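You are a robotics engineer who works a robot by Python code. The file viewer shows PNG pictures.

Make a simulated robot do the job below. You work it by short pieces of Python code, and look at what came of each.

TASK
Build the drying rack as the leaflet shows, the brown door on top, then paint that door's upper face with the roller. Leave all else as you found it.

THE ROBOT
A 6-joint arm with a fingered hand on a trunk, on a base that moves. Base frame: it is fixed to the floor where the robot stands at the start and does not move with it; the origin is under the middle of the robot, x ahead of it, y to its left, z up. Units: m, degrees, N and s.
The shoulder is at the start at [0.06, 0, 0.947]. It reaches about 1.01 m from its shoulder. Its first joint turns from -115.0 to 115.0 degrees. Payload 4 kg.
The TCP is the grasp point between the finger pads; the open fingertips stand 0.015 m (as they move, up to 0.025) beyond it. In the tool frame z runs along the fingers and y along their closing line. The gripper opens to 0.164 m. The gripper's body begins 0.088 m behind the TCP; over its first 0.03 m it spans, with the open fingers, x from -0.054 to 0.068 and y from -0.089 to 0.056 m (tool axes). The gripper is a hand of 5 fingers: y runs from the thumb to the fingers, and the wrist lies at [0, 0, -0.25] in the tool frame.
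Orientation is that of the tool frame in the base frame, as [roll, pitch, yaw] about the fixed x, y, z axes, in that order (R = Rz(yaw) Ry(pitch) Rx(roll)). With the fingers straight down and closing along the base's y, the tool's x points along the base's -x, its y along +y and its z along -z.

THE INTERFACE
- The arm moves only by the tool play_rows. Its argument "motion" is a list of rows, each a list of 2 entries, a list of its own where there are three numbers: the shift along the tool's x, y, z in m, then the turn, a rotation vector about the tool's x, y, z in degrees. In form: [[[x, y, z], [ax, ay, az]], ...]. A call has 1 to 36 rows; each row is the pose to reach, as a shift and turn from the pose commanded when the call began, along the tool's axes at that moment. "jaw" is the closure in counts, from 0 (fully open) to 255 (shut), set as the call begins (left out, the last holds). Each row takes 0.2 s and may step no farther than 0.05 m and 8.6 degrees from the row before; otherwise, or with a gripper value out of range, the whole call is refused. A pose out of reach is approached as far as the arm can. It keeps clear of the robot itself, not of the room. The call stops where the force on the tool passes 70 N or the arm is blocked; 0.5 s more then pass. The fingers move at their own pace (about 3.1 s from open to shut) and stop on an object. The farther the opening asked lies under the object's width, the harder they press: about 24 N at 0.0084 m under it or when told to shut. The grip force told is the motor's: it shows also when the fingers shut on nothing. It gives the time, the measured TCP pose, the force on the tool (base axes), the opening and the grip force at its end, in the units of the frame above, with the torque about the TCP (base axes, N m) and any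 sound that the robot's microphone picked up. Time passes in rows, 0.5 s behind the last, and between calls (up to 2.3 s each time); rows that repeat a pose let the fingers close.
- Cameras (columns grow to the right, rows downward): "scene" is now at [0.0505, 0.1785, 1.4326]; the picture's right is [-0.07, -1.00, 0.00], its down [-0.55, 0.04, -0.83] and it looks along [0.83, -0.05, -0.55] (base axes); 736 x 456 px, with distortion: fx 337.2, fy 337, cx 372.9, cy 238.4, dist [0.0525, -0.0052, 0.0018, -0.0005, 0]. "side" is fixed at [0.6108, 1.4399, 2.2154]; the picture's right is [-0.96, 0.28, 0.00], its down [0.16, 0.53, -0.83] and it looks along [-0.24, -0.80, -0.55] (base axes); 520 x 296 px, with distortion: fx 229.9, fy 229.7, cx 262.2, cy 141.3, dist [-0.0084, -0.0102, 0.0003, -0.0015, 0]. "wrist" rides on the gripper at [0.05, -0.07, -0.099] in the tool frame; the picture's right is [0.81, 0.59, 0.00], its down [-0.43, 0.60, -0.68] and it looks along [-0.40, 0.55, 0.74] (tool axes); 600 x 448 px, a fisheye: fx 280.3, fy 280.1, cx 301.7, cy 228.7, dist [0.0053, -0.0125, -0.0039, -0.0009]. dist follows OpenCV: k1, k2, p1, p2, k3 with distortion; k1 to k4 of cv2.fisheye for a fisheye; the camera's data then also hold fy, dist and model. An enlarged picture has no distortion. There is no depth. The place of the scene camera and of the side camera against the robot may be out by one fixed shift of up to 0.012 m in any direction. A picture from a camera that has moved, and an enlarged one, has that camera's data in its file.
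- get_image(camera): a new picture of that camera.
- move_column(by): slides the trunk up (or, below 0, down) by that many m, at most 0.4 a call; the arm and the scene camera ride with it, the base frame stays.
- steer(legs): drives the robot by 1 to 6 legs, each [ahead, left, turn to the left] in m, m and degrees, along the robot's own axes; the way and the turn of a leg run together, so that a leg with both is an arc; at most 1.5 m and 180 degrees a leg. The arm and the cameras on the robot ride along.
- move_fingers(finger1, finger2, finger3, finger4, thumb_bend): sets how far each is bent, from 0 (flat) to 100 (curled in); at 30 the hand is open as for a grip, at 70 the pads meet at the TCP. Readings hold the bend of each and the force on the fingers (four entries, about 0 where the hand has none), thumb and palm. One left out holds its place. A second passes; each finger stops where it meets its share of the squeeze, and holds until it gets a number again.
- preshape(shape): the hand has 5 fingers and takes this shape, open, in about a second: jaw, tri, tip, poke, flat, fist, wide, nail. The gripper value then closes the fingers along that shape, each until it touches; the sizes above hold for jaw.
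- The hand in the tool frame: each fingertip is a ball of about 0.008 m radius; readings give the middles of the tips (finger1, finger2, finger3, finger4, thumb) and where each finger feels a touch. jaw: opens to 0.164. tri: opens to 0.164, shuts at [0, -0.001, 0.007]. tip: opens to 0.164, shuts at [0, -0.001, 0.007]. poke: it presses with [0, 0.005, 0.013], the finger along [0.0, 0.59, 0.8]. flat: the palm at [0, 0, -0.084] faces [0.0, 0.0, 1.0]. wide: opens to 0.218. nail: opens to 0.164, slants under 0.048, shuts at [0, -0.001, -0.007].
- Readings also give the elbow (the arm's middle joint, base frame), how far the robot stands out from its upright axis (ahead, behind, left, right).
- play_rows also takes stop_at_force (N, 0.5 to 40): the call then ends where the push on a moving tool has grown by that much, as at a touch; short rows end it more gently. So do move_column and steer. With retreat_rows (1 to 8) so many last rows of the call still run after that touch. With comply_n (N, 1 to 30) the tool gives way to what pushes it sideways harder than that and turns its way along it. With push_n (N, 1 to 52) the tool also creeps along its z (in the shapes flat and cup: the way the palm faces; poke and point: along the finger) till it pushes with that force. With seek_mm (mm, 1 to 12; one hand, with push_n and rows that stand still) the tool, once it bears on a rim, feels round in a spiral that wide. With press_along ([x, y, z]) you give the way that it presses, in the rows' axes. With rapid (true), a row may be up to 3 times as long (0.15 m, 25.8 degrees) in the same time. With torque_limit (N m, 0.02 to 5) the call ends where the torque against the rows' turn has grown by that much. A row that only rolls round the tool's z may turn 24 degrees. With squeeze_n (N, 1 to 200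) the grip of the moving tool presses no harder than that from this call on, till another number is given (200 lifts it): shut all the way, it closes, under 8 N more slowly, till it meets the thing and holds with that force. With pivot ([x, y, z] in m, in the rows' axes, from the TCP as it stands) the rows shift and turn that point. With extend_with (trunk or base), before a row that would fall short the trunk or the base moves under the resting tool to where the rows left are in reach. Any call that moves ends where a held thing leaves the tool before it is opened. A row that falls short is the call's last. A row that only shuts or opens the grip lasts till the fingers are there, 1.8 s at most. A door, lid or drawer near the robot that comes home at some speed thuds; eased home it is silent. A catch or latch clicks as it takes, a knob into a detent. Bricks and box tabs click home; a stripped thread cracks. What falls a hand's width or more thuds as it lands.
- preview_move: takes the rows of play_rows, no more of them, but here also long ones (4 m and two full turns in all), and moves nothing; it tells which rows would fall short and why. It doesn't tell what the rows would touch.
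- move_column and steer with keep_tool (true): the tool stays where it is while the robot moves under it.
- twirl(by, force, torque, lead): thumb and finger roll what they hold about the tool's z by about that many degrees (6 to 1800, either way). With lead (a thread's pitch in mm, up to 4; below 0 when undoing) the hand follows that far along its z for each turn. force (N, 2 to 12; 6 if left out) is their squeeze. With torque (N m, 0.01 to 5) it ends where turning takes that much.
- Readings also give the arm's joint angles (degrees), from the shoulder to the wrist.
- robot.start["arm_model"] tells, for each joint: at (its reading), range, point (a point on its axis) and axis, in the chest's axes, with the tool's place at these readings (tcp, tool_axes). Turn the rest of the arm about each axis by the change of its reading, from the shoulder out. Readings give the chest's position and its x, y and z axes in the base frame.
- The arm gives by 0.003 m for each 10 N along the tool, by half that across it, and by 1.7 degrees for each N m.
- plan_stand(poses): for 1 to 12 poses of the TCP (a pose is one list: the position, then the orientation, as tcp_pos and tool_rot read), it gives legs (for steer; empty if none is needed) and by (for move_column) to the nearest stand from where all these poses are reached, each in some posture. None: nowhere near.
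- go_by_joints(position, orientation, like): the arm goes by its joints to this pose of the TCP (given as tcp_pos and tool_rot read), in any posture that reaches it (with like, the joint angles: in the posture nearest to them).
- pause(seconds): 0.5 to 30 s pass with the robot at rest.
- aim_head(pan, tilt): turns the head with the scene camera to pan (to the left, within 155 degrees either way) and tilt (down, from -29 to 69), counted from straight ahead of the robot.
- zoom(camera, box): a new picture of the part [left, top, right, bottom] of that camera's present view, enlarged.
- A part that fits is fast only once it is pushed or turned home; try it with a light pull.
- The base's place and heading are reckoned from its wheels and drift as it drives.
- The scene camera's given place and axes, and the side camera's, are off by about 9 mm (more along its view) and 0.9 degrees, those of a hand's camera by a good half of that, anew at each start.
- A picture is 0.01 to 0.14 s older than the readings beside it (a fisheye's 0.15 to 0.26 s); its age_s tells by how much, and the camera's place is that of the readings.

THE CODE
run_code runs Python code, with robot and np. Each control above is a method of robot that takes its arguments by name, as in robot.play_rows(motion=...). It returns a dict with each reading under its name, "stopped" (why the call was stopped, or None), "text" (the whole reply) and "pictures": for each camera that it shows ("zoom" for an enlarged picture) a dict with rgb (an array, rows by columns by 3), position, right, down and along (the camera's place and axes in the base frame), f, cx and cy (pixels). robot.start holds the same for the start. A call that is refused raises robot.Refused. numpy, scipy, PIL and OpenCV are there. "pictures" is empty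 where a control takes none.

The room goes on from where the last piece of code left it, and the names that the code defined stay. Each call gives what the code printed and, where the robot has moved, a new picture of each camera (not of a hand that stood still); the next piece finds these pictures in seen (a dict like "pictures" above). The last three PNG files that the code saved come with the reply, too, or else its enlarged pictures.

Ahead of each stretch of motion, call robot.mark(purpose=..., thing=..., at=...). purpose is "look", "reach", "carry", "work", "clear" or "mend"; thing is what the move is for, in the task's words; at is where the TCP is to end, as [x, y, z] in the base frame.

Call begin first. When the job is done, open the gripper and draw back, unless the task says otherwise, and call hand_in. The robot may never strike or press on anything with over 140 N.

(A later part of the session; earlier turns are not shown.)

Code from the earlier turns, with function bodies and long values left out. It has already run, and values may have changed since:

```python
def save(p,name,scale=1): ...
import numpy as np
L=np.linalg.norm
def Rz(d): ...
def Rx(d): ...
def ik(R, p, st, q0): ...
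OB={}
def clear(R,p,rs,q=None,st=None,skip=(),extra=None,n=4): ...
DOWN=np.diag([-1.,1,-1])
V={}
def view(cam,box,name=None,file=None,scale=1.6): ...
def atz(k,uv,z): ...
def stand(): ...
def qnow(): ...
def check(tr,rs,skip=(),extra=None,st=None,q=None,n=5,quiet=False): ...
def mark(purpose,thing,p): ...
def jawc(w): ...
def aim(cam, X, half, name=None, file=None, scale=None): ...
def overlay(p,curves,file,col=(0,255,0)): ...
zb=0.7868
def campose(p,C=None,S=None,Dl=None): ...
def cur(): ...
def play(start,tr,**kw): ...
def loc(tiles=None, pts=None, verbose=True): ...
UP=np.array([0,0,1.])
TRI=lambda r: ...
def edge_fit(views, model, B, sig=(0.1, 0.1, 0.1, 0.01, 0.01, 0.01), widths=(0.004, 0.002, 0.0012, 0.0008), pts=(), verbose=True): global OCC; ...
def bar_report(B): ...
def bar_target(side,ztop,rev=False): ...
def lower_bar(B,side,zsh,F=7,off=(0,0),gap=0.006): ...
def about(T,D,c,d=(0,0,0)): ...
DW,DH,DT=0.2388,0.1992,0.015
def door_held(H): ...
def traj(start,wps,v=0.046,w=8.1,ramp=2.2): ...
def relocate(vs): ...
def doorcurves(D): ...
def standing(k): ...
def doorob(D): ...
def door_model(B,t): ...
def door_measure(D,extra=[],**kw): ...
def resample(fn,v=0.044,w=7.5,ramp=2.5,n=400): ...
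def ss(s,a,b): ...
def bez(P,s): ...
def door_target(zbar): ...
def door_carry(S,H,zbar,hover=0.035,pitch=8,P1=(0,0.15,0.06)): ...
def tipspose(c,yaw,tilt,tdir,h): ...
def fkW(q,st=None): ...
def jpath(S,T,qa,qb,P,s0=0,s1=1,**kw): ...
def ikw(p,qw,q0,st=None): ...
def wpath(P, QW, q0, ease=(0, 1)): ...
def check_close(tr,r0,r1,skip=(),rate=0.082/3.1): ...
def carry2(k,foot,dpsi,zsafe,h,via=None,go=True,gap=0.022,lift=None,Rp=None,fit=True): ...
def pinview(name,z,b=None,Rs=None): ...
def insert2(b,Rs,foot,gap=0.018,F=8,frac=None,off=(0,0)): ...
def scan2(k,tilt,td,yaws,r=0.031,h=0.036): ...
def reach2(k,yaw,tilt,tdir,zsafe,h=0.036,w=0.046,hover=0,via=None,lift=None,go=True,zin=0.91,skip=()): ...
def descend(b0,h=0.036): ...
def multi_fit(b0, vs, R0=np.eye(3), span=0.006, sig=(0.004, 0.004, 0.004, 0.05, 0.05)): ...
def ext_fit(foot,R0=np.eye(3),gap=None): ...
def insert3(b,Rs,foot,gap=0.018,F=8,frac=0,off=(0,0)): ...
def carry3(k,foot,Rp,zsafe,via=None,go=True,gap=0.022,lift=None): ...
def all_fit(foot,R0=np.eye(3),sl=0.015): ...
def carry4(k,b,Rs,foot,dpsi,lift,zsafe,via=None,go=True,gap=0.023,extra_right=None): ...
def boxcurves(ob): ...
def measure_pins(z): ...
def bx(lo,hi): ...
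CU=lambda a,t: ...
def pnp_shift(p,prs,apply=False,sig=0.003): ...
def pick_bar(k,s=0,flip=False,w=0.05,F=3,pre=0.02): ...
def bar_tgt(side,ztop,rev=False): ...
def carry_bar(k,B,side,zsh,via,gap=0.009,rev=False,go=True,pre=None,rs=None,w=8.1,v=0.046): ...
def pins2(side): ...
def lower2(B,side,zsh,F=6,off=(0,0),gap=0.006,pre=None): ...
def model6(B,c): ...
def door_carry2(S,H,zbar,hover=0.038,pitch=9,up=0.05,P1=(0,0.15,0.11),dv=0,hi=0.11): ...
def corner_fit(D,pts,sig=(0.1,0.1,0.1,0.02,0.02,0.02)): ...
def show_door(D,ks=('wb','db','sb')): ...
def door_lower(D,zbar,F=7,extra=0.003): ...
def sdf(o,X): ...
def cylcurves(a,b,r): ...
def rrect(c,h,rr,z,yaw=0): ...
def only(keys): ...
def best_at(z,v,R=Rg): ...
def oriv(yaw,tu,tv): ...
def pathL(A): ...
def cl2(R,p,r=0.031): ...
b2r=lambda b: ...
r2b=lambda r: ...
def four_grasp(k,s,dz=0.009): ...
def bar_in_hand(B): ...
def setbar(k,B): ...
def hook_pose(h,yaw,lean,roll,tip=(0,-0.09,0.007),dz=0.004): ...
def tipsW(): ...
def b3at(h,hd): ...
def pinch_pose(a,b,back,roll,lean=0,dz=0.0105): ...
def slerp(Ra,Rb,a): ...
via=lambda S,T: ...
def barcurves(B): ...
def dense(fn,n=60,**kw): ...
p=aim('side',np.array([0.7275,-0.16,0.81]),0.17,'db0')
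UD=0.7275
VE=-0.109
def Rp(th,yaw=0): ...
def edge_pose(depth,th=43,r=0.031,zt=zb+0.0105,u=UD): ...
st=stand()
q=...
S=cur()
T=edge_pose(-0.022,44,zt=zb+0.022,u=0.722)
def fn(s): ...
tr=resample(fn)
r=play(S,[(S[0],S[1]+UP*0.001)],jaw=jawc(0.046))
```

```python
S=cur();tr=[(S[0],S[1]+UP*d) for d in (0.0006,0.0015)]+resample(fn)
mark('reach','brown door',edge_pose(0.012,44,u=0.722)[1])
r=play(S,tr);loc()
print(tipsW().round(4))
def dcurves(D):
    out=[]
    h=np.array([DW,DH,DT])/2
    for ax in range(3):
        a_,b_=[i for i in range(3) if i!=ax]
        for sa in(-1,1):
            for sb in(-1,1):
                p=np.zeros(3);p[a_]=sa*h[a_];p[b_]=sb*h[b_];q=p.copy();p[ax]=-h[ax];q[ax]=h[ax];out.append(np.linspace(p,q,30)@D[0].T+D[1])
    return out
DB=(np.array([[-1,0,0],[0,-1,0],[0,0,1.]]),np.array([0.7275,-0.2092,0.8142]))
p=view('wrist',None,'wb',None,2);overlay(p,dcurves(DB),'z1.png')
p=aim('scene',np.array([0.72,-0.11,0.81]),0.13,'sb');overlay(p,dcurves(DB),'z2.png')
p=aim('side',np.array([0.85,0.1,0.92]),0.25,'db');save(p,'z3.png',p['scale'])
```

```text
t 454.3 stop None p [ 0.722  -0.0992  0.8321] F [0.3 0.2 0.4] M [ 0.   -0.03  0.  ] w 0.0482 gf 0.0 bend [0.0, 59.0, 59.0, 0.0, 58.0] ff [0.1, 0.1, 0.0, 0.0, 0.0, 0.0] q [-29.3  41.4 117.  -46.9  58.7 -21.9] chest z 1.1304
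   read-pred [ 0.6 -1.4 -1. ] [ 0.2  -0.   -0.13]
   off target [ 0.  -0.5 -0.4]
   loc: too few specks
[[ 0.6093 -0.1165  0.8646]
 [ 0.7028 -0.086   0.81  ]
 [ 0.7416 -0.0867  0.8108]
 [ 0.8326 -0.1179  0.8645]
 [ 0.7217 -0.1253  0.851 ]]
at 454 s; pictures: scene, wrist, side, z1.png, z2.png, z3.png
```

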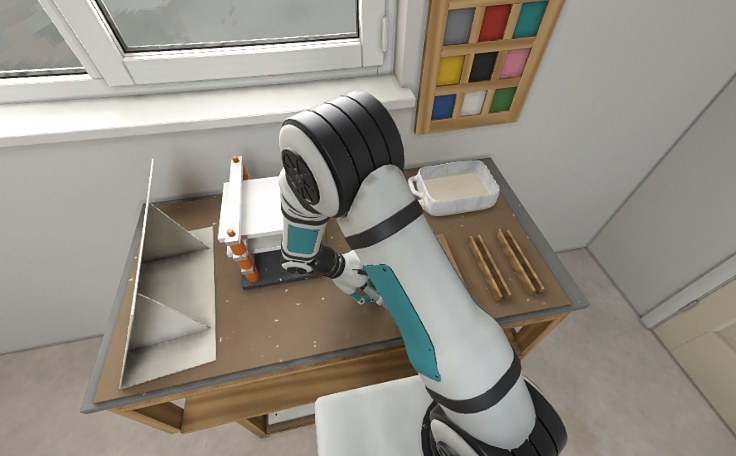

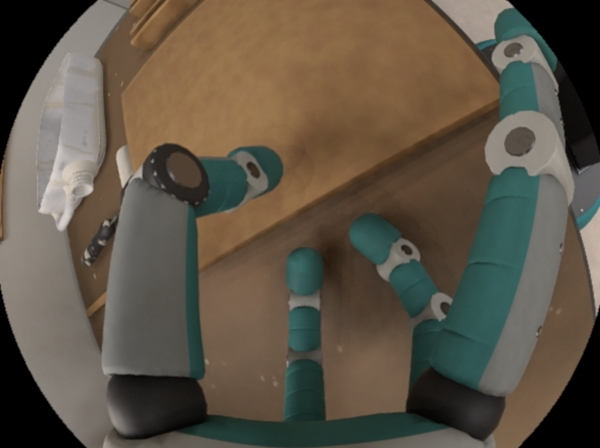

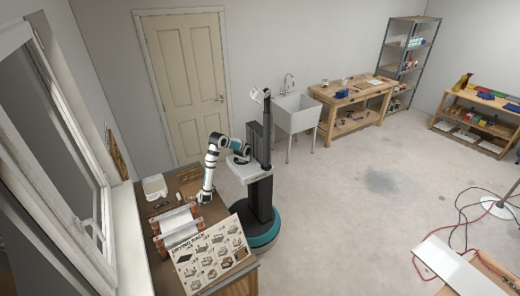

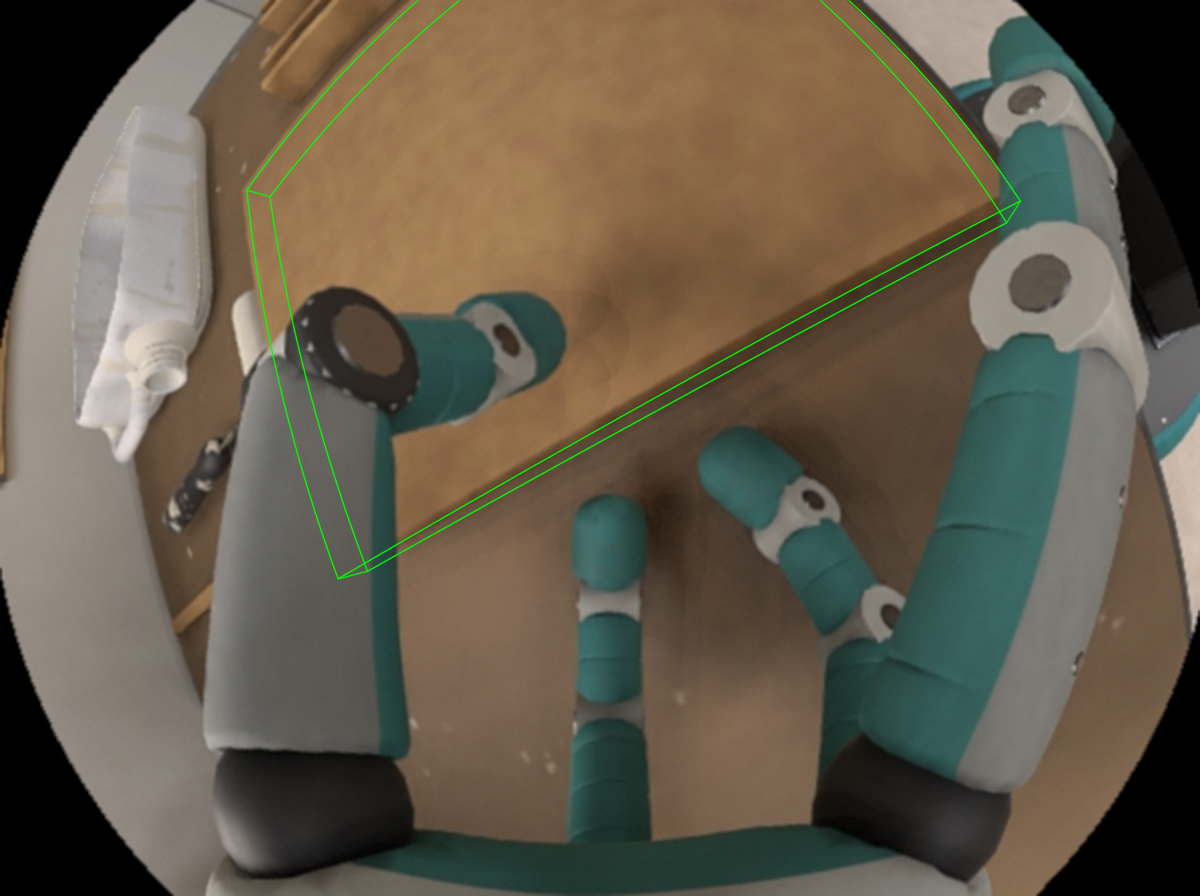

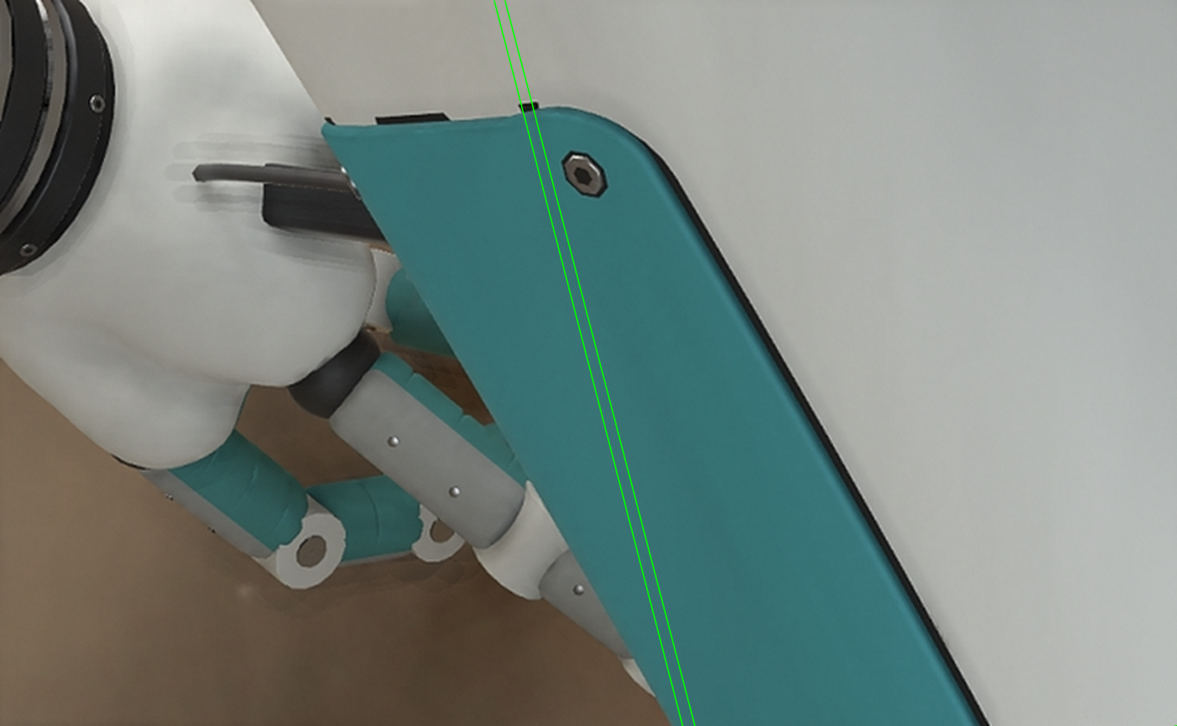

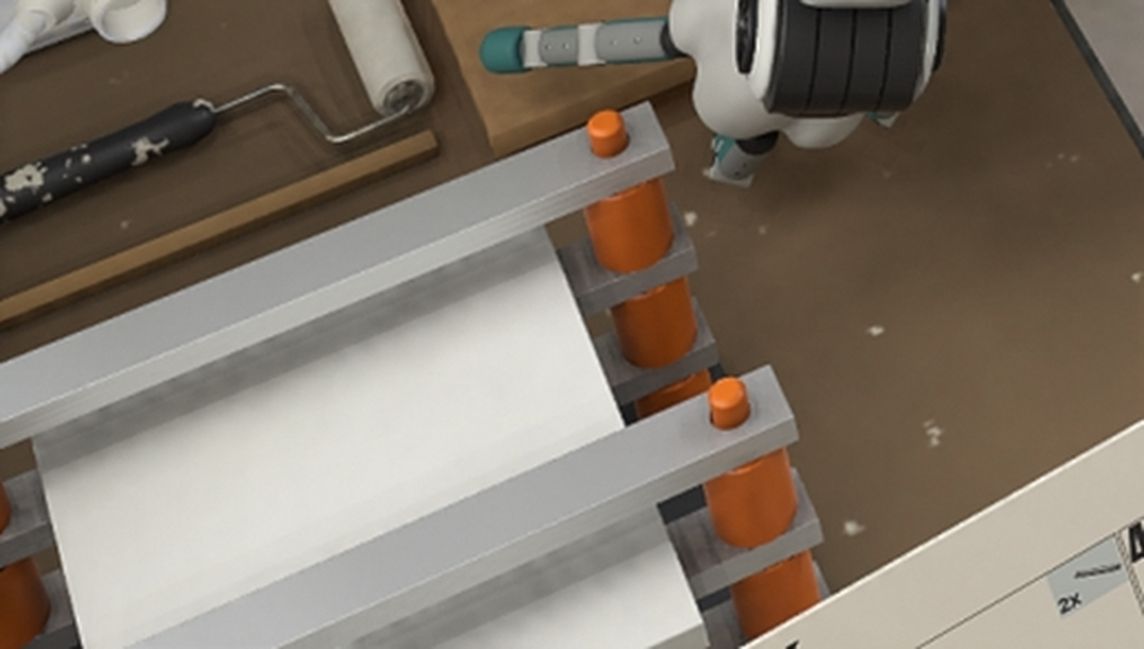

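```python
print([atz('wb',uv,0.8217).round(4) for uv in [(420,523),(700,362),(990,198),(244,196)]])
print([atz('wb',uv,0.8067).round(4) for uv in [(420,533),(700,383),(990,222)]])
Dw=edge_fit([V['wb']],door_model,(DB[0],DB[1]+[0,-0.004,0]),sig=(0.005,0.005,0.01,0.004,0.004,0.002),widths=(0.002,0.0012,0.0008))
print(Dw);overlay(V['wb'],[c@Dw[0].T+Dw[1] for c in door_model(Dw,campose(V['wb'])[1])],'z1.png')
```

```text
[array([ 0.7945, -0.1117,  0.8217]), array([ 0.6957, -0.1117,  0.8217]), array([ 0.615 , -0.1133,  0.8217]), array([ 0.8497, -0.3067,  0.8217])]
[array([ 0.811 , -0.1121,  0.8067]), array([ 0.7011, -0.1104,  0.8067]), array([ 0.6123, -0.1116,  0.8067])]
  edges [58] med 0.1 moved [-1.3 -1.8  1.6] [0.12 0.01 0.39]
(array([[-1.    ,  0.0068, -0.0001],
       [-0.0068, -1.    ,  0.0022],
       [-0.0001,  0.0022,  1.    ]]), array([ 0.7288, -0.2114,  0.8158]))
at 454 s; pictures: z1.png
```

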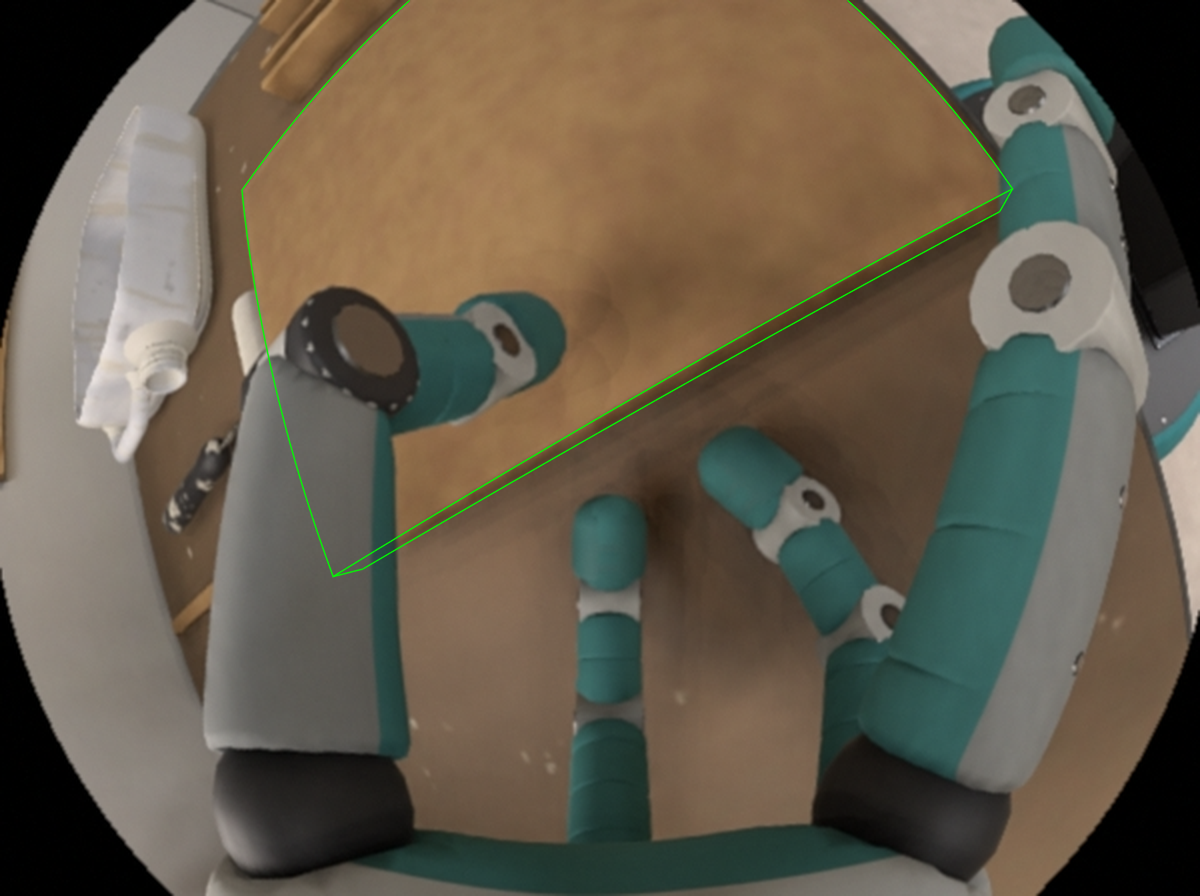

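```python
S=cur();VE=-0.1118
tr=traj(S,[(None,S[1]+[0.002,-0.009,-0.008],0.003,0.006),(None,S[1]+[0.002,-0.010,-0.017],0,0.003)],ramp=1)
r=play(S,tr,stop_at_force=2)
print(tipsW().round(4),r['fingertips'])
```

```text
t 456.1 stop stopped in row 6: the force on the tool changed by as much as was asked; the commanded pose now lies on the row's line, as far along as the tool got p [ 0.7223 -0.1075  0.8202] F [-0.2  1.   1.5] M [ 0.04 -0.04  0.  ] w 0.045 gf 0.1 bend [0.0, 59.0, 59.0, 0.0, 59.0] ff [0.0, 0.8, 0.8, 0.0, 0.0, 0.0] q [-28.2  42.9 117.  -48.4  57.3 -20.9] chest z 1.1304
   >> ['touch: [-, [0.0184, 0.032, 0.0109], [-0.0173, 0.0315, 0.0124], -, -]', "stopped in row 6: the force on the tool changed by as much as was asked; the commanded pose now lies on the row's line, as far along as the tool got"]
   off target [-1.7  1.7  5. ]
[[ 0.6095 -0.1249  0.8524]
 [ 0.7044 -0.0948  0.7982]
 [ 0.7405 -0.0941  0.7979]
 [ 0.8328 -0.1264  0.8526]
 [ 0.7224 -0.1336  0.8377]] [[0.1127, -0.0355, -0.0101], [0.018, 0.0246, 0.0062], [-0.0181, 0.0254, 0.0059], [-0.1106, -0.0361, -0.0092], [-0.0002, -0.0308, 0.0064]]
at 456 s; pictures: scene, wrist, side
```

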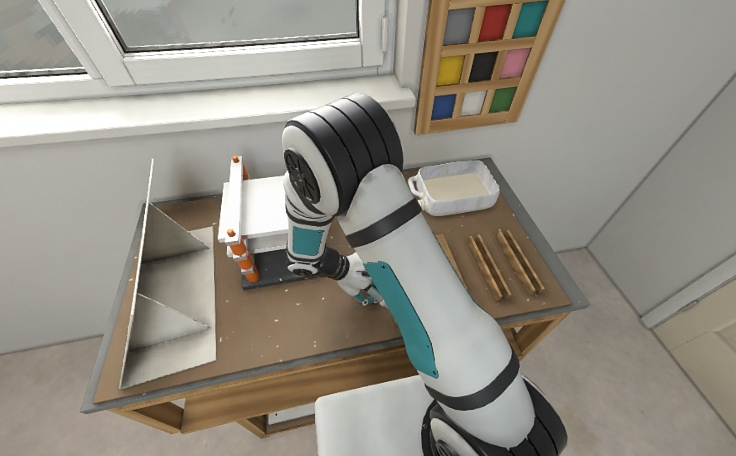

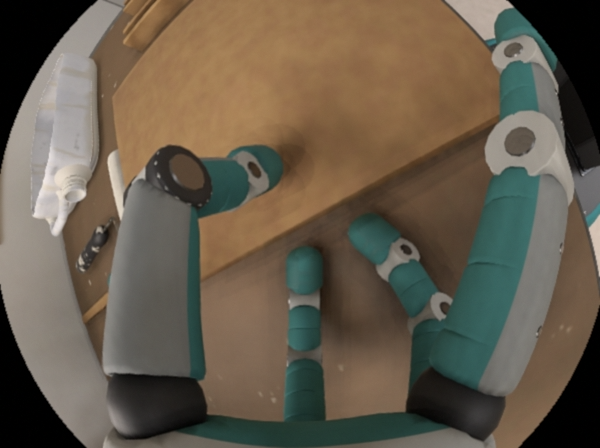

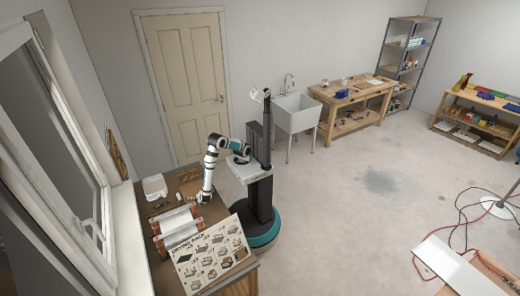

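```python
S=cur()
tr=traj(S,[(None,S[1]+[0.0,-0.006,0.0014],0.002,0.004),(None,S[1]+[0.0,-0.031,0.0014],0,0.005)],ramp=1)
r=play(S,tr,stop_at_force=4)
print(tipsW().round(4),r['fingertips'])
p=view('wrist',None,'wb',None,2);overlay(p,[c@Dw[0].T+Dw[1] for c in door_model(Dw,campose(p)[1])],'z1.png')
```

```text
t 458.6 stop None p [ 0.7225 -0.1381  0.8215] F [1.2 0.5 0.3] M [ 0.03 -0.01 -0.02] w 0.0446 gf 0.0 bend [0.0, 59.0, 59.0, 0.0, 59.0] ff [0.1, 0.2, 0.1, 0.0, 0.0, 0.0] q [-24.7  41.9 119.4 -52.   55.5 -20.5] chest z 1.1304
   read-pred [ 0.1  1.  -0.1] [-0.    0.01 -0.02]
   off target [ 0.2  0.4 -0. ]
[[ 0.6097 -0.1554  0.8538]
 [ 0.7039 -0.125   0.7989]
 [ 0.7405 -0.1253  0.7991]
 [ 0.833  -0.157   0.854 ]
 [ 0.7227 -0.1642  0.8391]] [[0.1127, -0.0355, -0.0101], [0.0187, 0.0253, 0.0065], [-0.0179, 0.025, 0.0065], [-0.1106, -0.0361, -0.0092], [-0.0002, -0.0308, 0.0064]]
at 459 s; pictures: scene, wrist, side, z1.png
```

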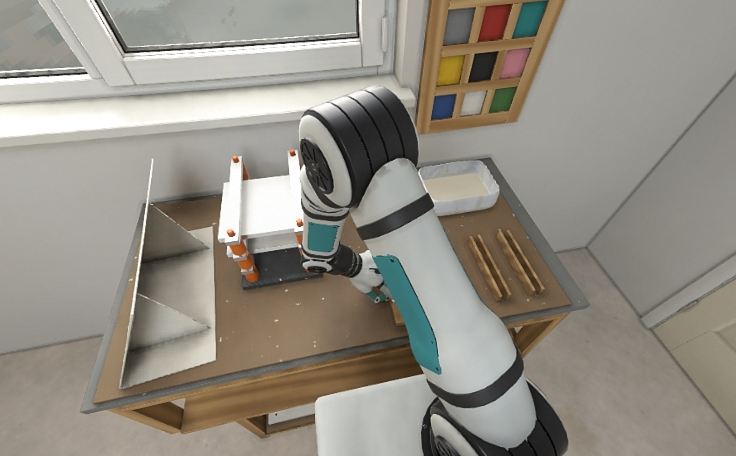

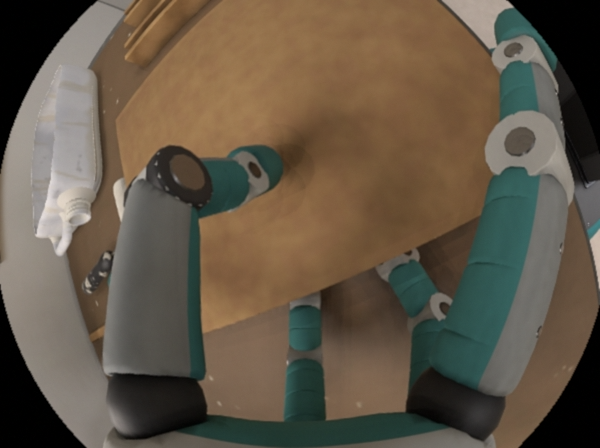

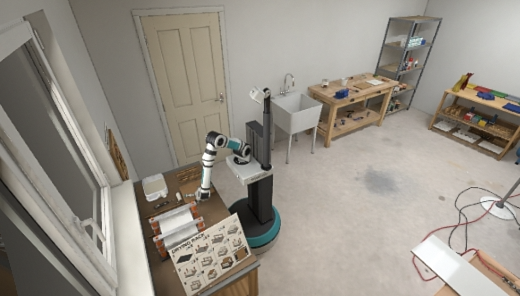

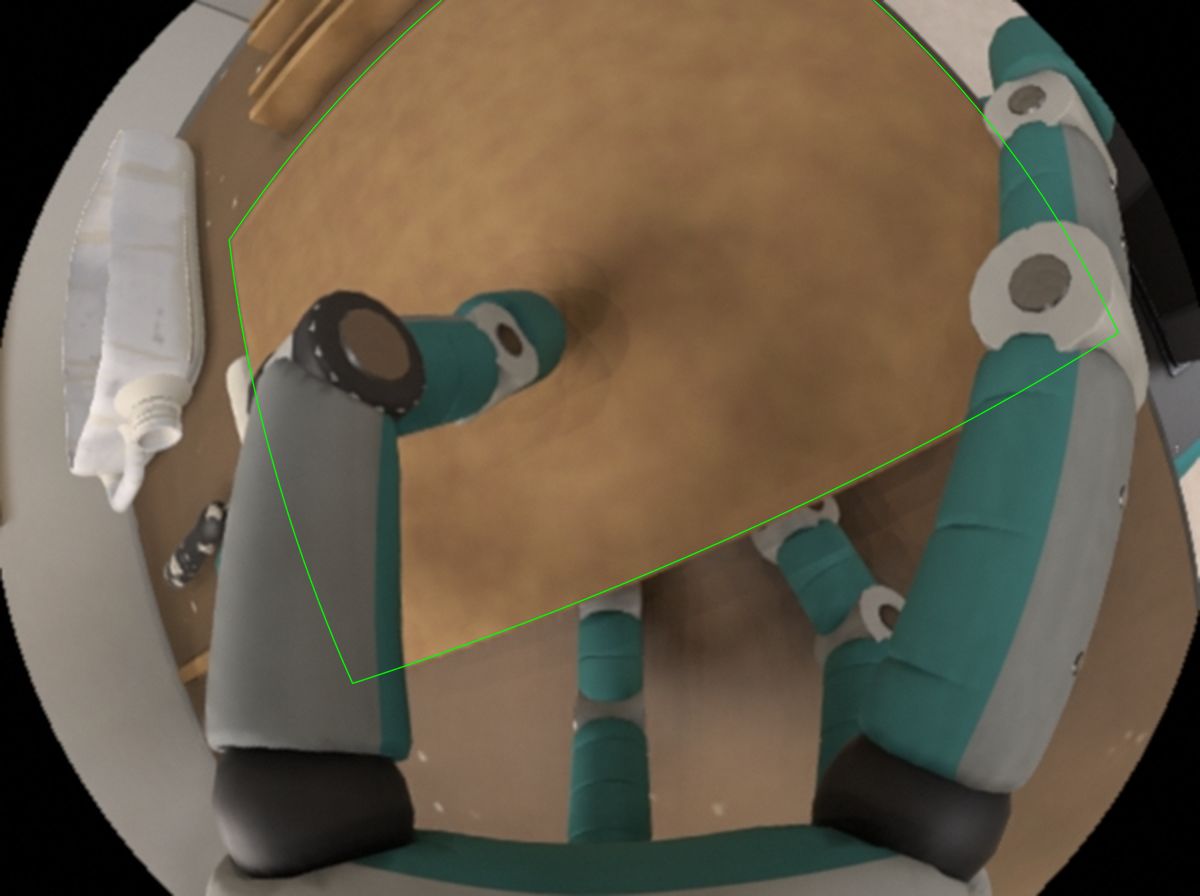

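```python
S=cur()
r=play(S,[S]*4,jaw=255,squeeze_n=14)
print(tipsW().round(4),r['fingertips'])
p=view('wrist',None,'wb',None,2)
Dw=edge_fit([p],door_model,Dw,sig=(0.08,0.01,0.01,0.003,0.003,0.003),widths=(0.004,0.002,0.0012,0.0008))
overlay(p,[c@Dw[0].T+Dw[1] for c in door_model(Dw,campose(p)[1])],'z1.png')
def tips_in(D): return ((tipsW()-D[1])@D[0]*1000).round(1)
print(Dw,tips_in(Dw))
```

```text
t 460.7 stop None p [ 0.7227 -0.1378  0.8216] F [0.9 0.1 0.5] M [-0.42 -0.02 -0.02] w 0.0284 gf 14.3 bend [24.0, 64.0, 64.0, 17.0, 64.0] ff [0.1, 7.3, 7.1, 0.0, 14.4, 0.0] q [-24.9  42.2 119.2 -52.1  56.2 -20.2] chest z 1.1304
   read-pred [-0.2  0.5  0.4] [-0.9   0.12 -0.11]
   >> ['mean force: [0.17, 0.38, 0.24]', 'touch: [-, [0.0234, 0.0272, -0.0129], [-0.0232, 0.0275, -0.0134], -, [-0.0003, -0.0167, 0.0114]]']
   off target [0.1 0.3 0. ]
[[ 0.6295 -0.1605  0.8411]
 [ 0.7115 -0.1293  0.8039]
 [ 0.734  -0.1287  0.8059]
 [ 0.8218 -0.162   0.8451]
 [ 0.7219 -0.1541  0.8303]] [[0.0931, -0.0301, 0.0029], [0.0112, 0.0186, 0.0061], [-0.0113, 0.0176, 0.0043], [-0.0992, -0.0334, 0.001], [0.0007, -0.0176, 0.0057]]
  edges [43] med 0.15 moved [ 0.6 -0.   2.8] [-2.96 -0.06 -0.31]
(array([[-1.    ,  0.0014,  0.0011],
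       [-0.0014, -0.9988, -0.0494],
       [ 0.0011, -0.0494,  0.9988]]), array([ 0.7282, -0.2114,  0.8186])) [[ 98.7 -52.   19.8]
 [ 16.6 -81.3 -18.8]
 [ -5.9 -81.9 -16.8]
 [-93.6 -50.5  24.1]
 [  6.2 -57.8   8.8]]
at 461 s; pictures: scene, wrist, side, z1.png
```

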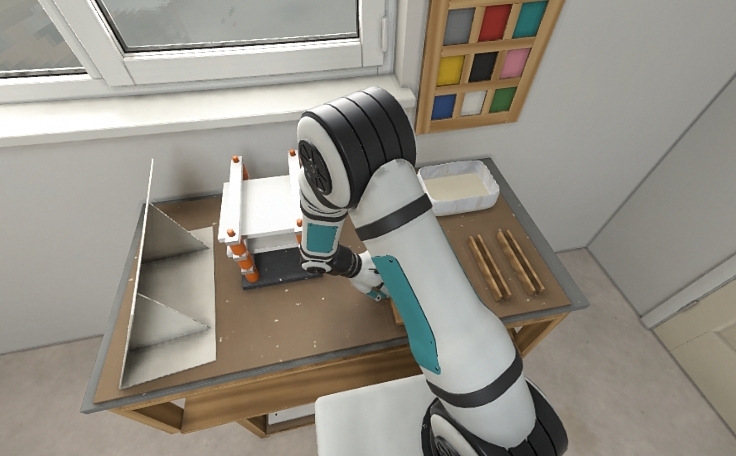

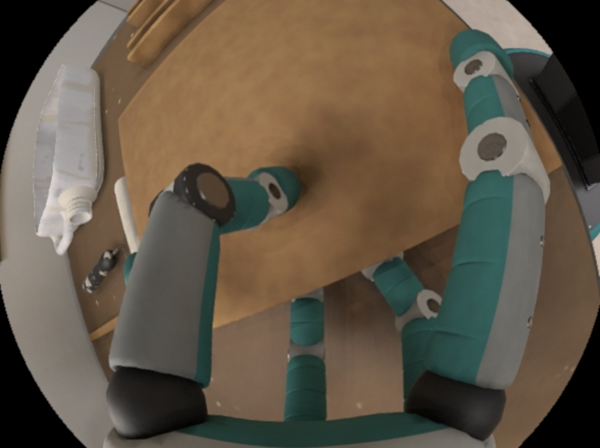

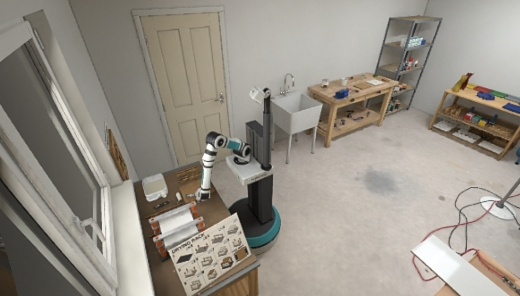

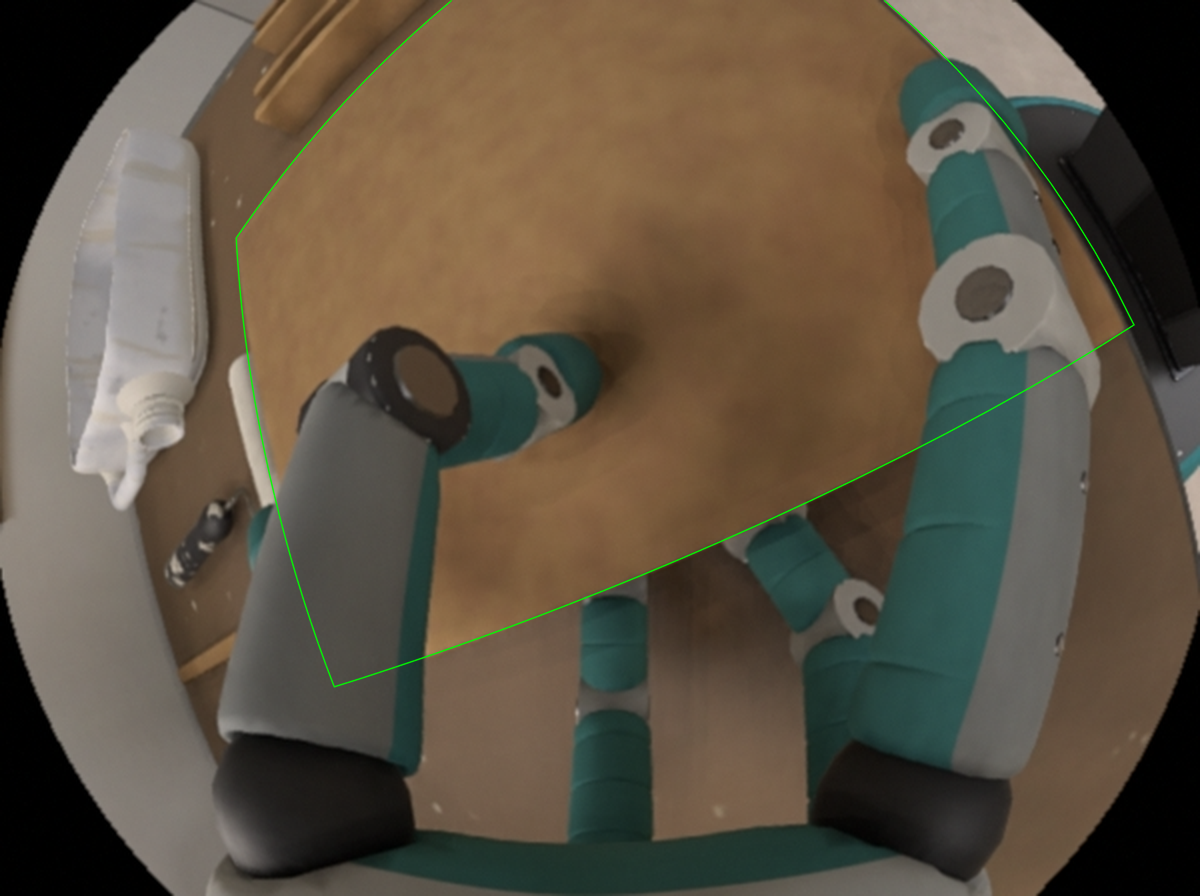

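```python
S=cur();g0=S[1]+S[0][:,2]*0.006
PV=np.array([g0[0],-0.307,0.789]);d0=g0-PV;a0=np.degrees(np.arctan2(d0[2],d0[1]));r0=L(d0);print(a0,r0)
th0=np.degrees(np.arcsin(-S[0][2,2]));print(th0)
def arc(a,rad,th,R0=S[0],th0=th0):
    R=Rx(th-th0)@R0;return R,PV+rad*np.array([0,np.cos(np.radians(a)),np.sin(np.radians(a))])-R[:,2]*0.006
fn=lambda s:arc(a0+(52-a0)*s,r0+(0.1712-r0)*ss(s,0,0.6),th0+(54-th0)*s*s)
tr=resample(fn,v=0.016,w=4)
obb=OB.pop('brown')
check(tr,[0.095,0.02,0.02,0.095,0.02])
mark('work','brown door',arc(90.5,0.172,88)[1])
r=play(S,tr)
p=view('wrist',None,'wb',None,2)
def door_at(phi,pv): 
    R=Rx(phi)@DB[0];return R,np.array(pv)-R@[0,DH/2,-DT/2]
Dw=door_at(49.5,[0.7285,-0.307,0.789])
overlay(p,dcurves(Dw),'z1.png')
p=aim('side',np.array([0.73,-0.23,0.85]),0.2,'db');overlay(p,dcurves(Dw),'z2.png')
p=aim('scene',np.array([0.73,-0.23,0.85]),0.2,'sb');overlay(p,dcurves(Dw),'z3.png')
print(tips_in(Dw),r['fingertips'])
```

```text
9.779329251090608 0.16729767191043554
43.95466202661786
11 rows; ik err 0.0 qmin [-25.  19. 119. -52.  52. -41.] qmax [-13.  42. 129. -46.  57. -21.] dq 3.0 
   [(0.0107, 'bench', 'f2', 0), (0.0223, 'br3', 'arm', 0), (0.0366, 'nr3', 'arm', 0), (0.0527, 'roller', 't4', 0), (0.0588, 'br2', 'arm', 0)]
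t 463.4 stop None p [ 0.723  -0.1986  0.9283] F [-0.4  0.7 -3. ] M [ 0.04  0.03 -0.02] w 0.0231 gf 13.8 bend [27.0, 67.0, 67.0, 17.0, 66.0] ff [0.0, 4.6, 4.5, 0.1, 7.3, 0.0] q [-12.4  18.9 128.4 -46.1  52.1 -41.9] chest z 1.1295
   read-pred [ 0.5 -1.2 -0.4] [ 0.3   0.06 -0.07]
   >> ['touch: [-, [0.0108, 0.0072, 0.0039], [-0.0102, 0.007, 0.0037], -, [0.0007, -0.0075, 0.0046]]']
   off target [ 0.3 -0.5 -0.4]
[[ 94.5 -69.6  29. ]
 [ 16.6 -73.3 -12.9]
 [ -5.1 -72.2 -13. ]
 [-93.5 -73.1  32.7]
 [  5.4 -72.   14.4]] [[0.0889, -0.0292, 0.005], [0.0111, 0.0131, 0.0045], [-0.0106, 0.0132, 0.0056], [-0.0991, -0.032, 0.0009], [-0.0001, -0.0142, 0.0036]]
at 463 s; pictures: scene, wrist, side, z1.png, z2.png, z3.png
```

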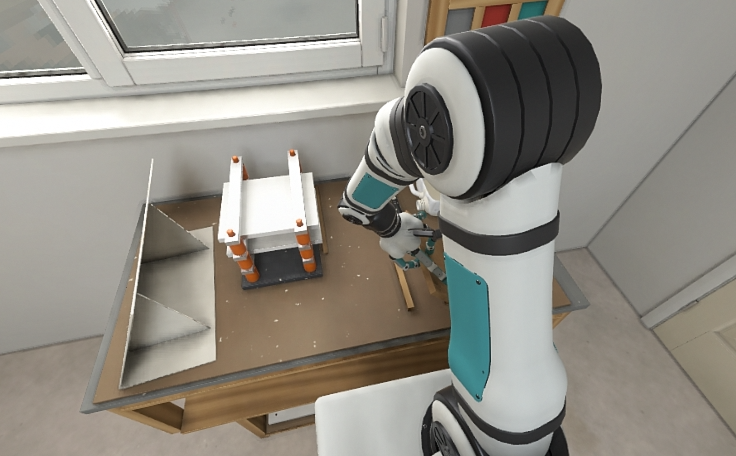

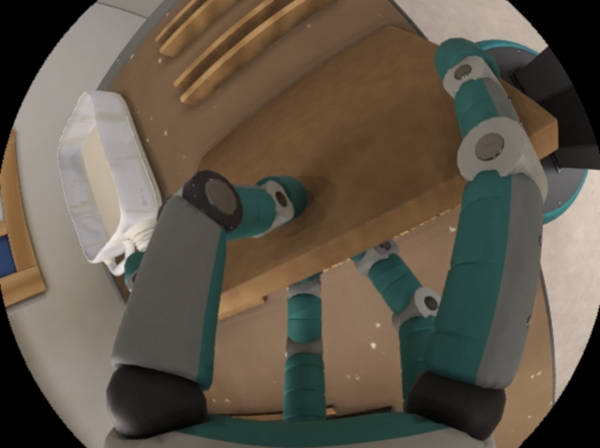

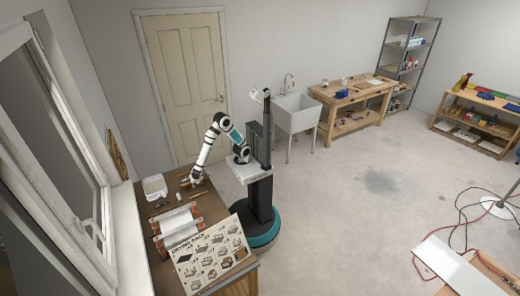

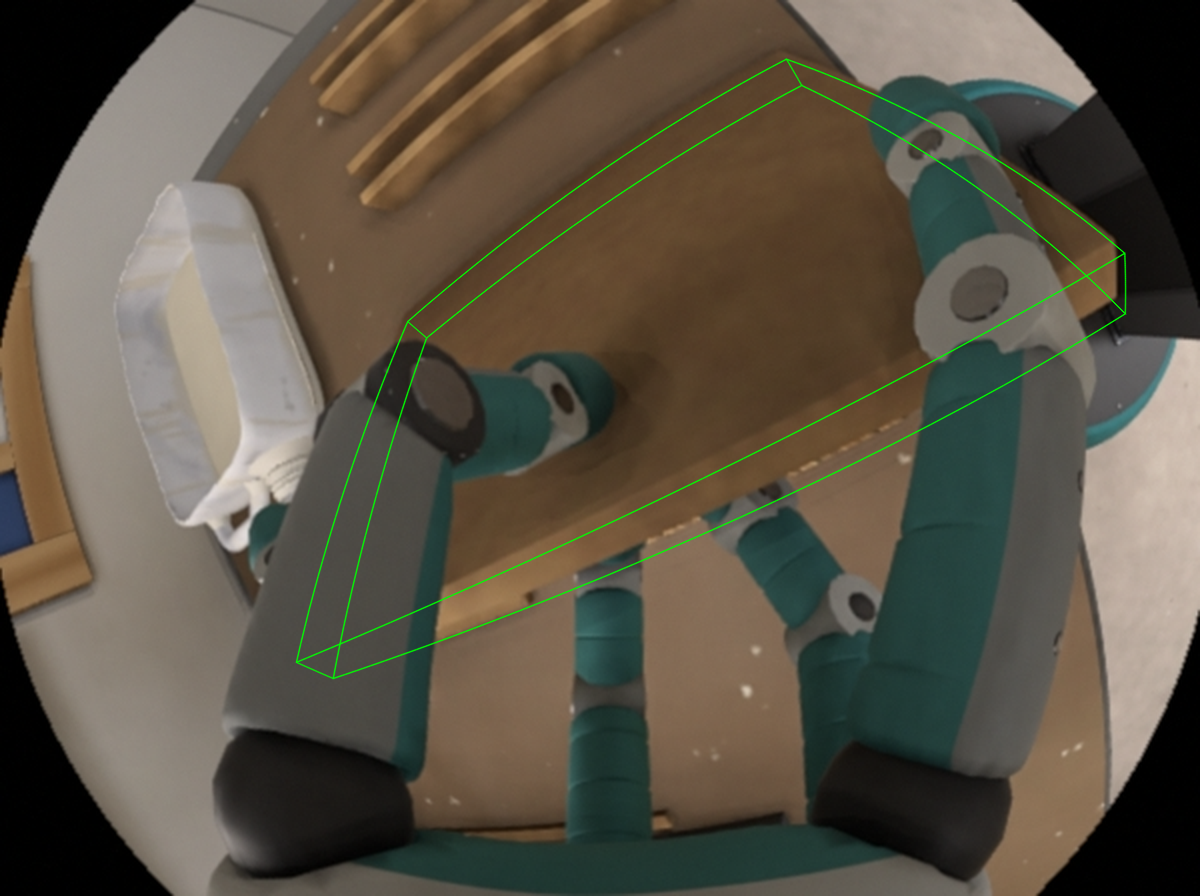

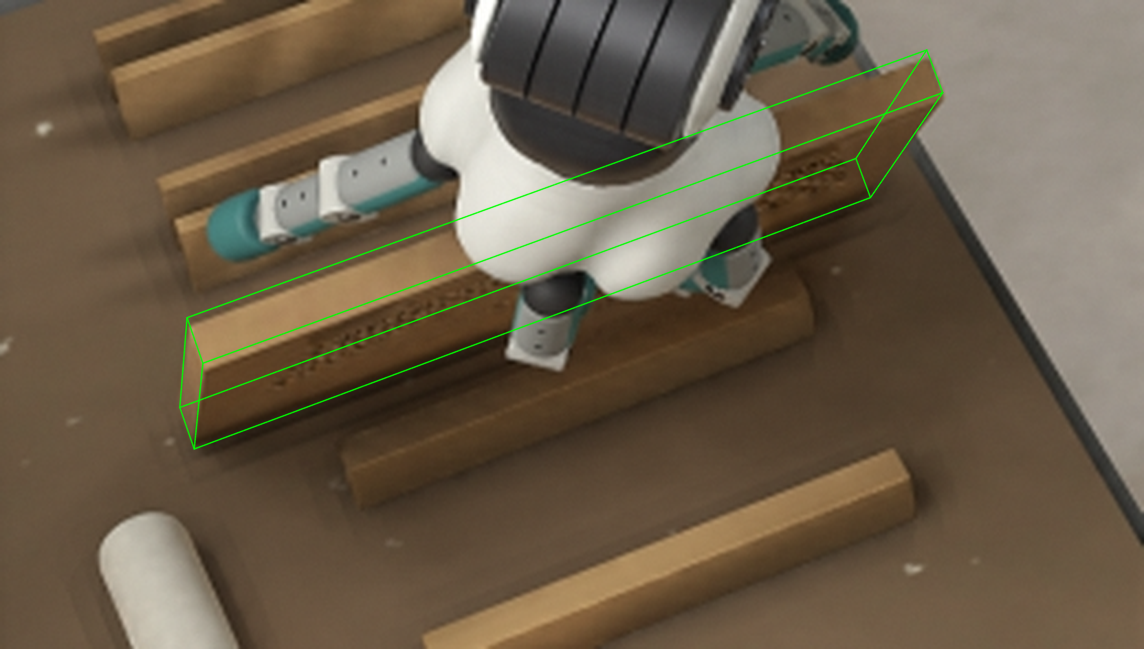

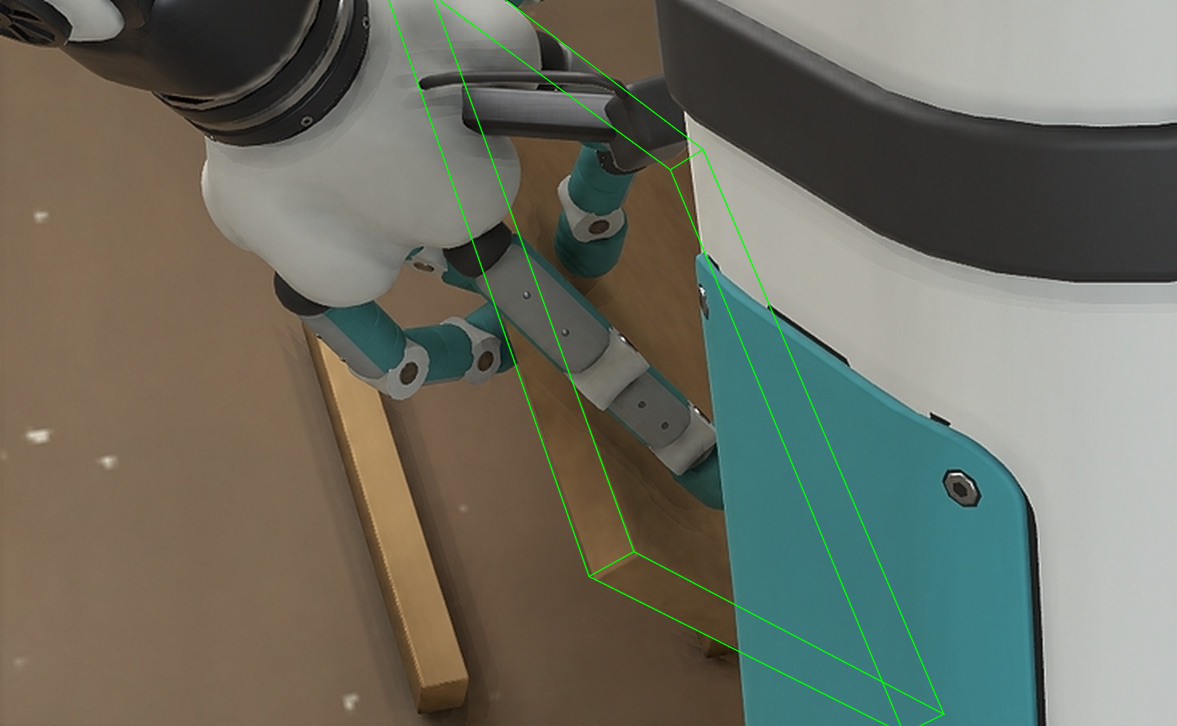

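```python
Dw=edge_fit([V['wb'],V['db'],V['sb']],door_model,Dw,sig=(0.05,0.01,0.01,0.003,0.003,0.003),widths=(0.004,0.002,0.0012,0.0008))
print(tips_in(Dw), np.degrees(np.arcsin(-Dw[0][2,1])), Dw[1]+Dw[0]@[0,DH/2,-DT/2], Dw[0][:,0])
bt=[atz('db',uv,0.8067) for uv in [(423,636),(893,450),(908,478),(343,440),(352,470),(806,292)]];print(np.round(bt,4))
overlay(V['wb'],[c@Dw[0].T+Dw[1] for c in door_model(Dw,campose(V['wb'])[1])],'z1.png')
```

```text
edges [46, 88, 6] med 0.36 moved [0.9 5.7 1.1] [ 1.53  0.04 -0.14]
[[ 93.7 -74.2  30. ]
 [ 15.9 -79.3 -11.8]
 [ -5.8 -78.2 -12. ]
 [-94.2 -78.1  33.6]
 [  4.7 -77.3  15.4]] 47.9741372933642 [ 0.7273 -0.3136  0.787 ] [-1.      0.0021  0.0014]
[[ 0.8069 -0.1659  0.8067]
 [ 0.6483 -0.1667  0.8067]
 [ 0.6484 -0.1519  0.8067]
 [ 0.8053 -0.2658  0.8067]
 [ 0.8065 -0.2506  0.8067]
 [ 0.6486 -0.2536  0.8067]]
at 463 s; pictures: z1.png
```

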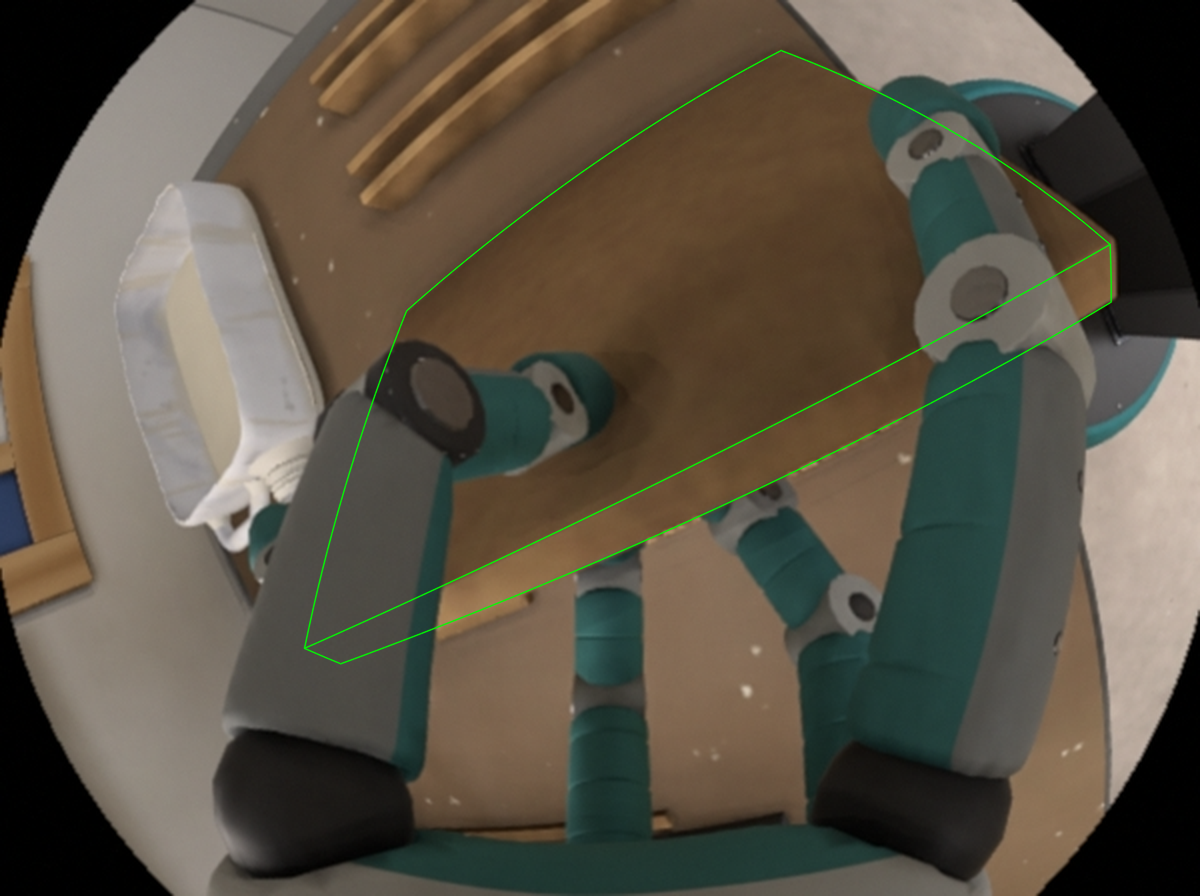

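```python
OB['bat1']=bx([0.648,-0.167,zb],[0.807,-0.151,0.8067]);OB['bat2']=bx([0.648,-0.267,zb],[0.807,-0.251,0.8067])
S=cur();pv=Dw[1]+Dw[0]@[0,DH/2,-DT/2];g0=S[1]+S[0][:,2]*0.005;th0=np.degrees(np.arcsin(-S[0][2,2]));ph0=np.degrees(np.arcsin(-Dw[0][2,1]))
PH=84
def fn(s):
    R=Rx((PH-th0)*s)@S[0];return R,pv+Rx((PH-ph0)*s)@(g0-pv)-R[:,2]*0.005
tr=resample(fn,v=0.018,w=5)
check(tr,[0.095,0.02,0.02,0.095,0.02])
r=play(S,tr)
Dw=about(Dw,Rx(PH-ph0),pv)
vs=[view('wrist',None,'wb',None,2),aim('side',Dw[1],0.2,'db'),aim('scene',Dw[1],0.2,'sb')]
Dw=edge_fit(vs,door_model,Dw,sig=(0.05,0.01,0.01,0.003,0.003,0.003),widths=(0.003,0.002,0.0012,0.0008));show_door(Dw)
print(tips_in(Dw))
```

```text
9 rows; ik err 0.0 qmin [ -12.    9.  124.  -46.   43. -103.] qmax [ 19.  18. 130.  -8.  52. -43.] dq 11.0 
   [(0.1019, 'bat1', 'f2', 0), (0.1144, 'bat2', 't3', 0), (0.1195, 'bench', 't2', 0), (0.1332, 'roller', 't4', 0), (0.1489, 'hold1', 't5', 8)]
t 465.7 stop None p [ 0.7237 -0.3035  0.9686] F [-1.2  0.  -2.8] M [ 0.02 -0.    0.01] w 0.0229 gf 14.3 bend [27.0, 67.0, 67.0, 17.0, 66.0] ff [0.1, 4.5, 4.3, 0.0, 8.2, 0.0] q [  19.2    9.8  124.4   -8.3   44.1 -103.2] chest z 1.1307
   read-pred [ 2.2 -1.5 -0.7] [-0.1   0.02  0.15]
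   >> ['touch: [-, [0.0088, 0.0069, 0.0043], [-0.0086, 0.0061, 0.0034], -, [-0.0002, -0.0082, 0.0039]]']
   off target [ 0.7 -0.3 -0.3]
  edges [56, 93, 35] med 0.51 moved [0.8 0.6 0.6] [-0.72 -0.58  0.06]
  door [ 0.7267 -0.3113  0.8863] yaw -90.89 pitch 84.7 roll 0.1 far edge [ 0.7265 -0.313   0.7865]
[[ 92.4 -78.1  28. ]
 [ 12.7 -78.8 -13.7]
 [ -6.  -78.4 -13.5]
 [-95.6 -82.2  32.9]
 [  3.2 -79.2  14. ]]
at 466 s; pictures: scene, wrist, side, z1.png, z2.png, z3.png
```

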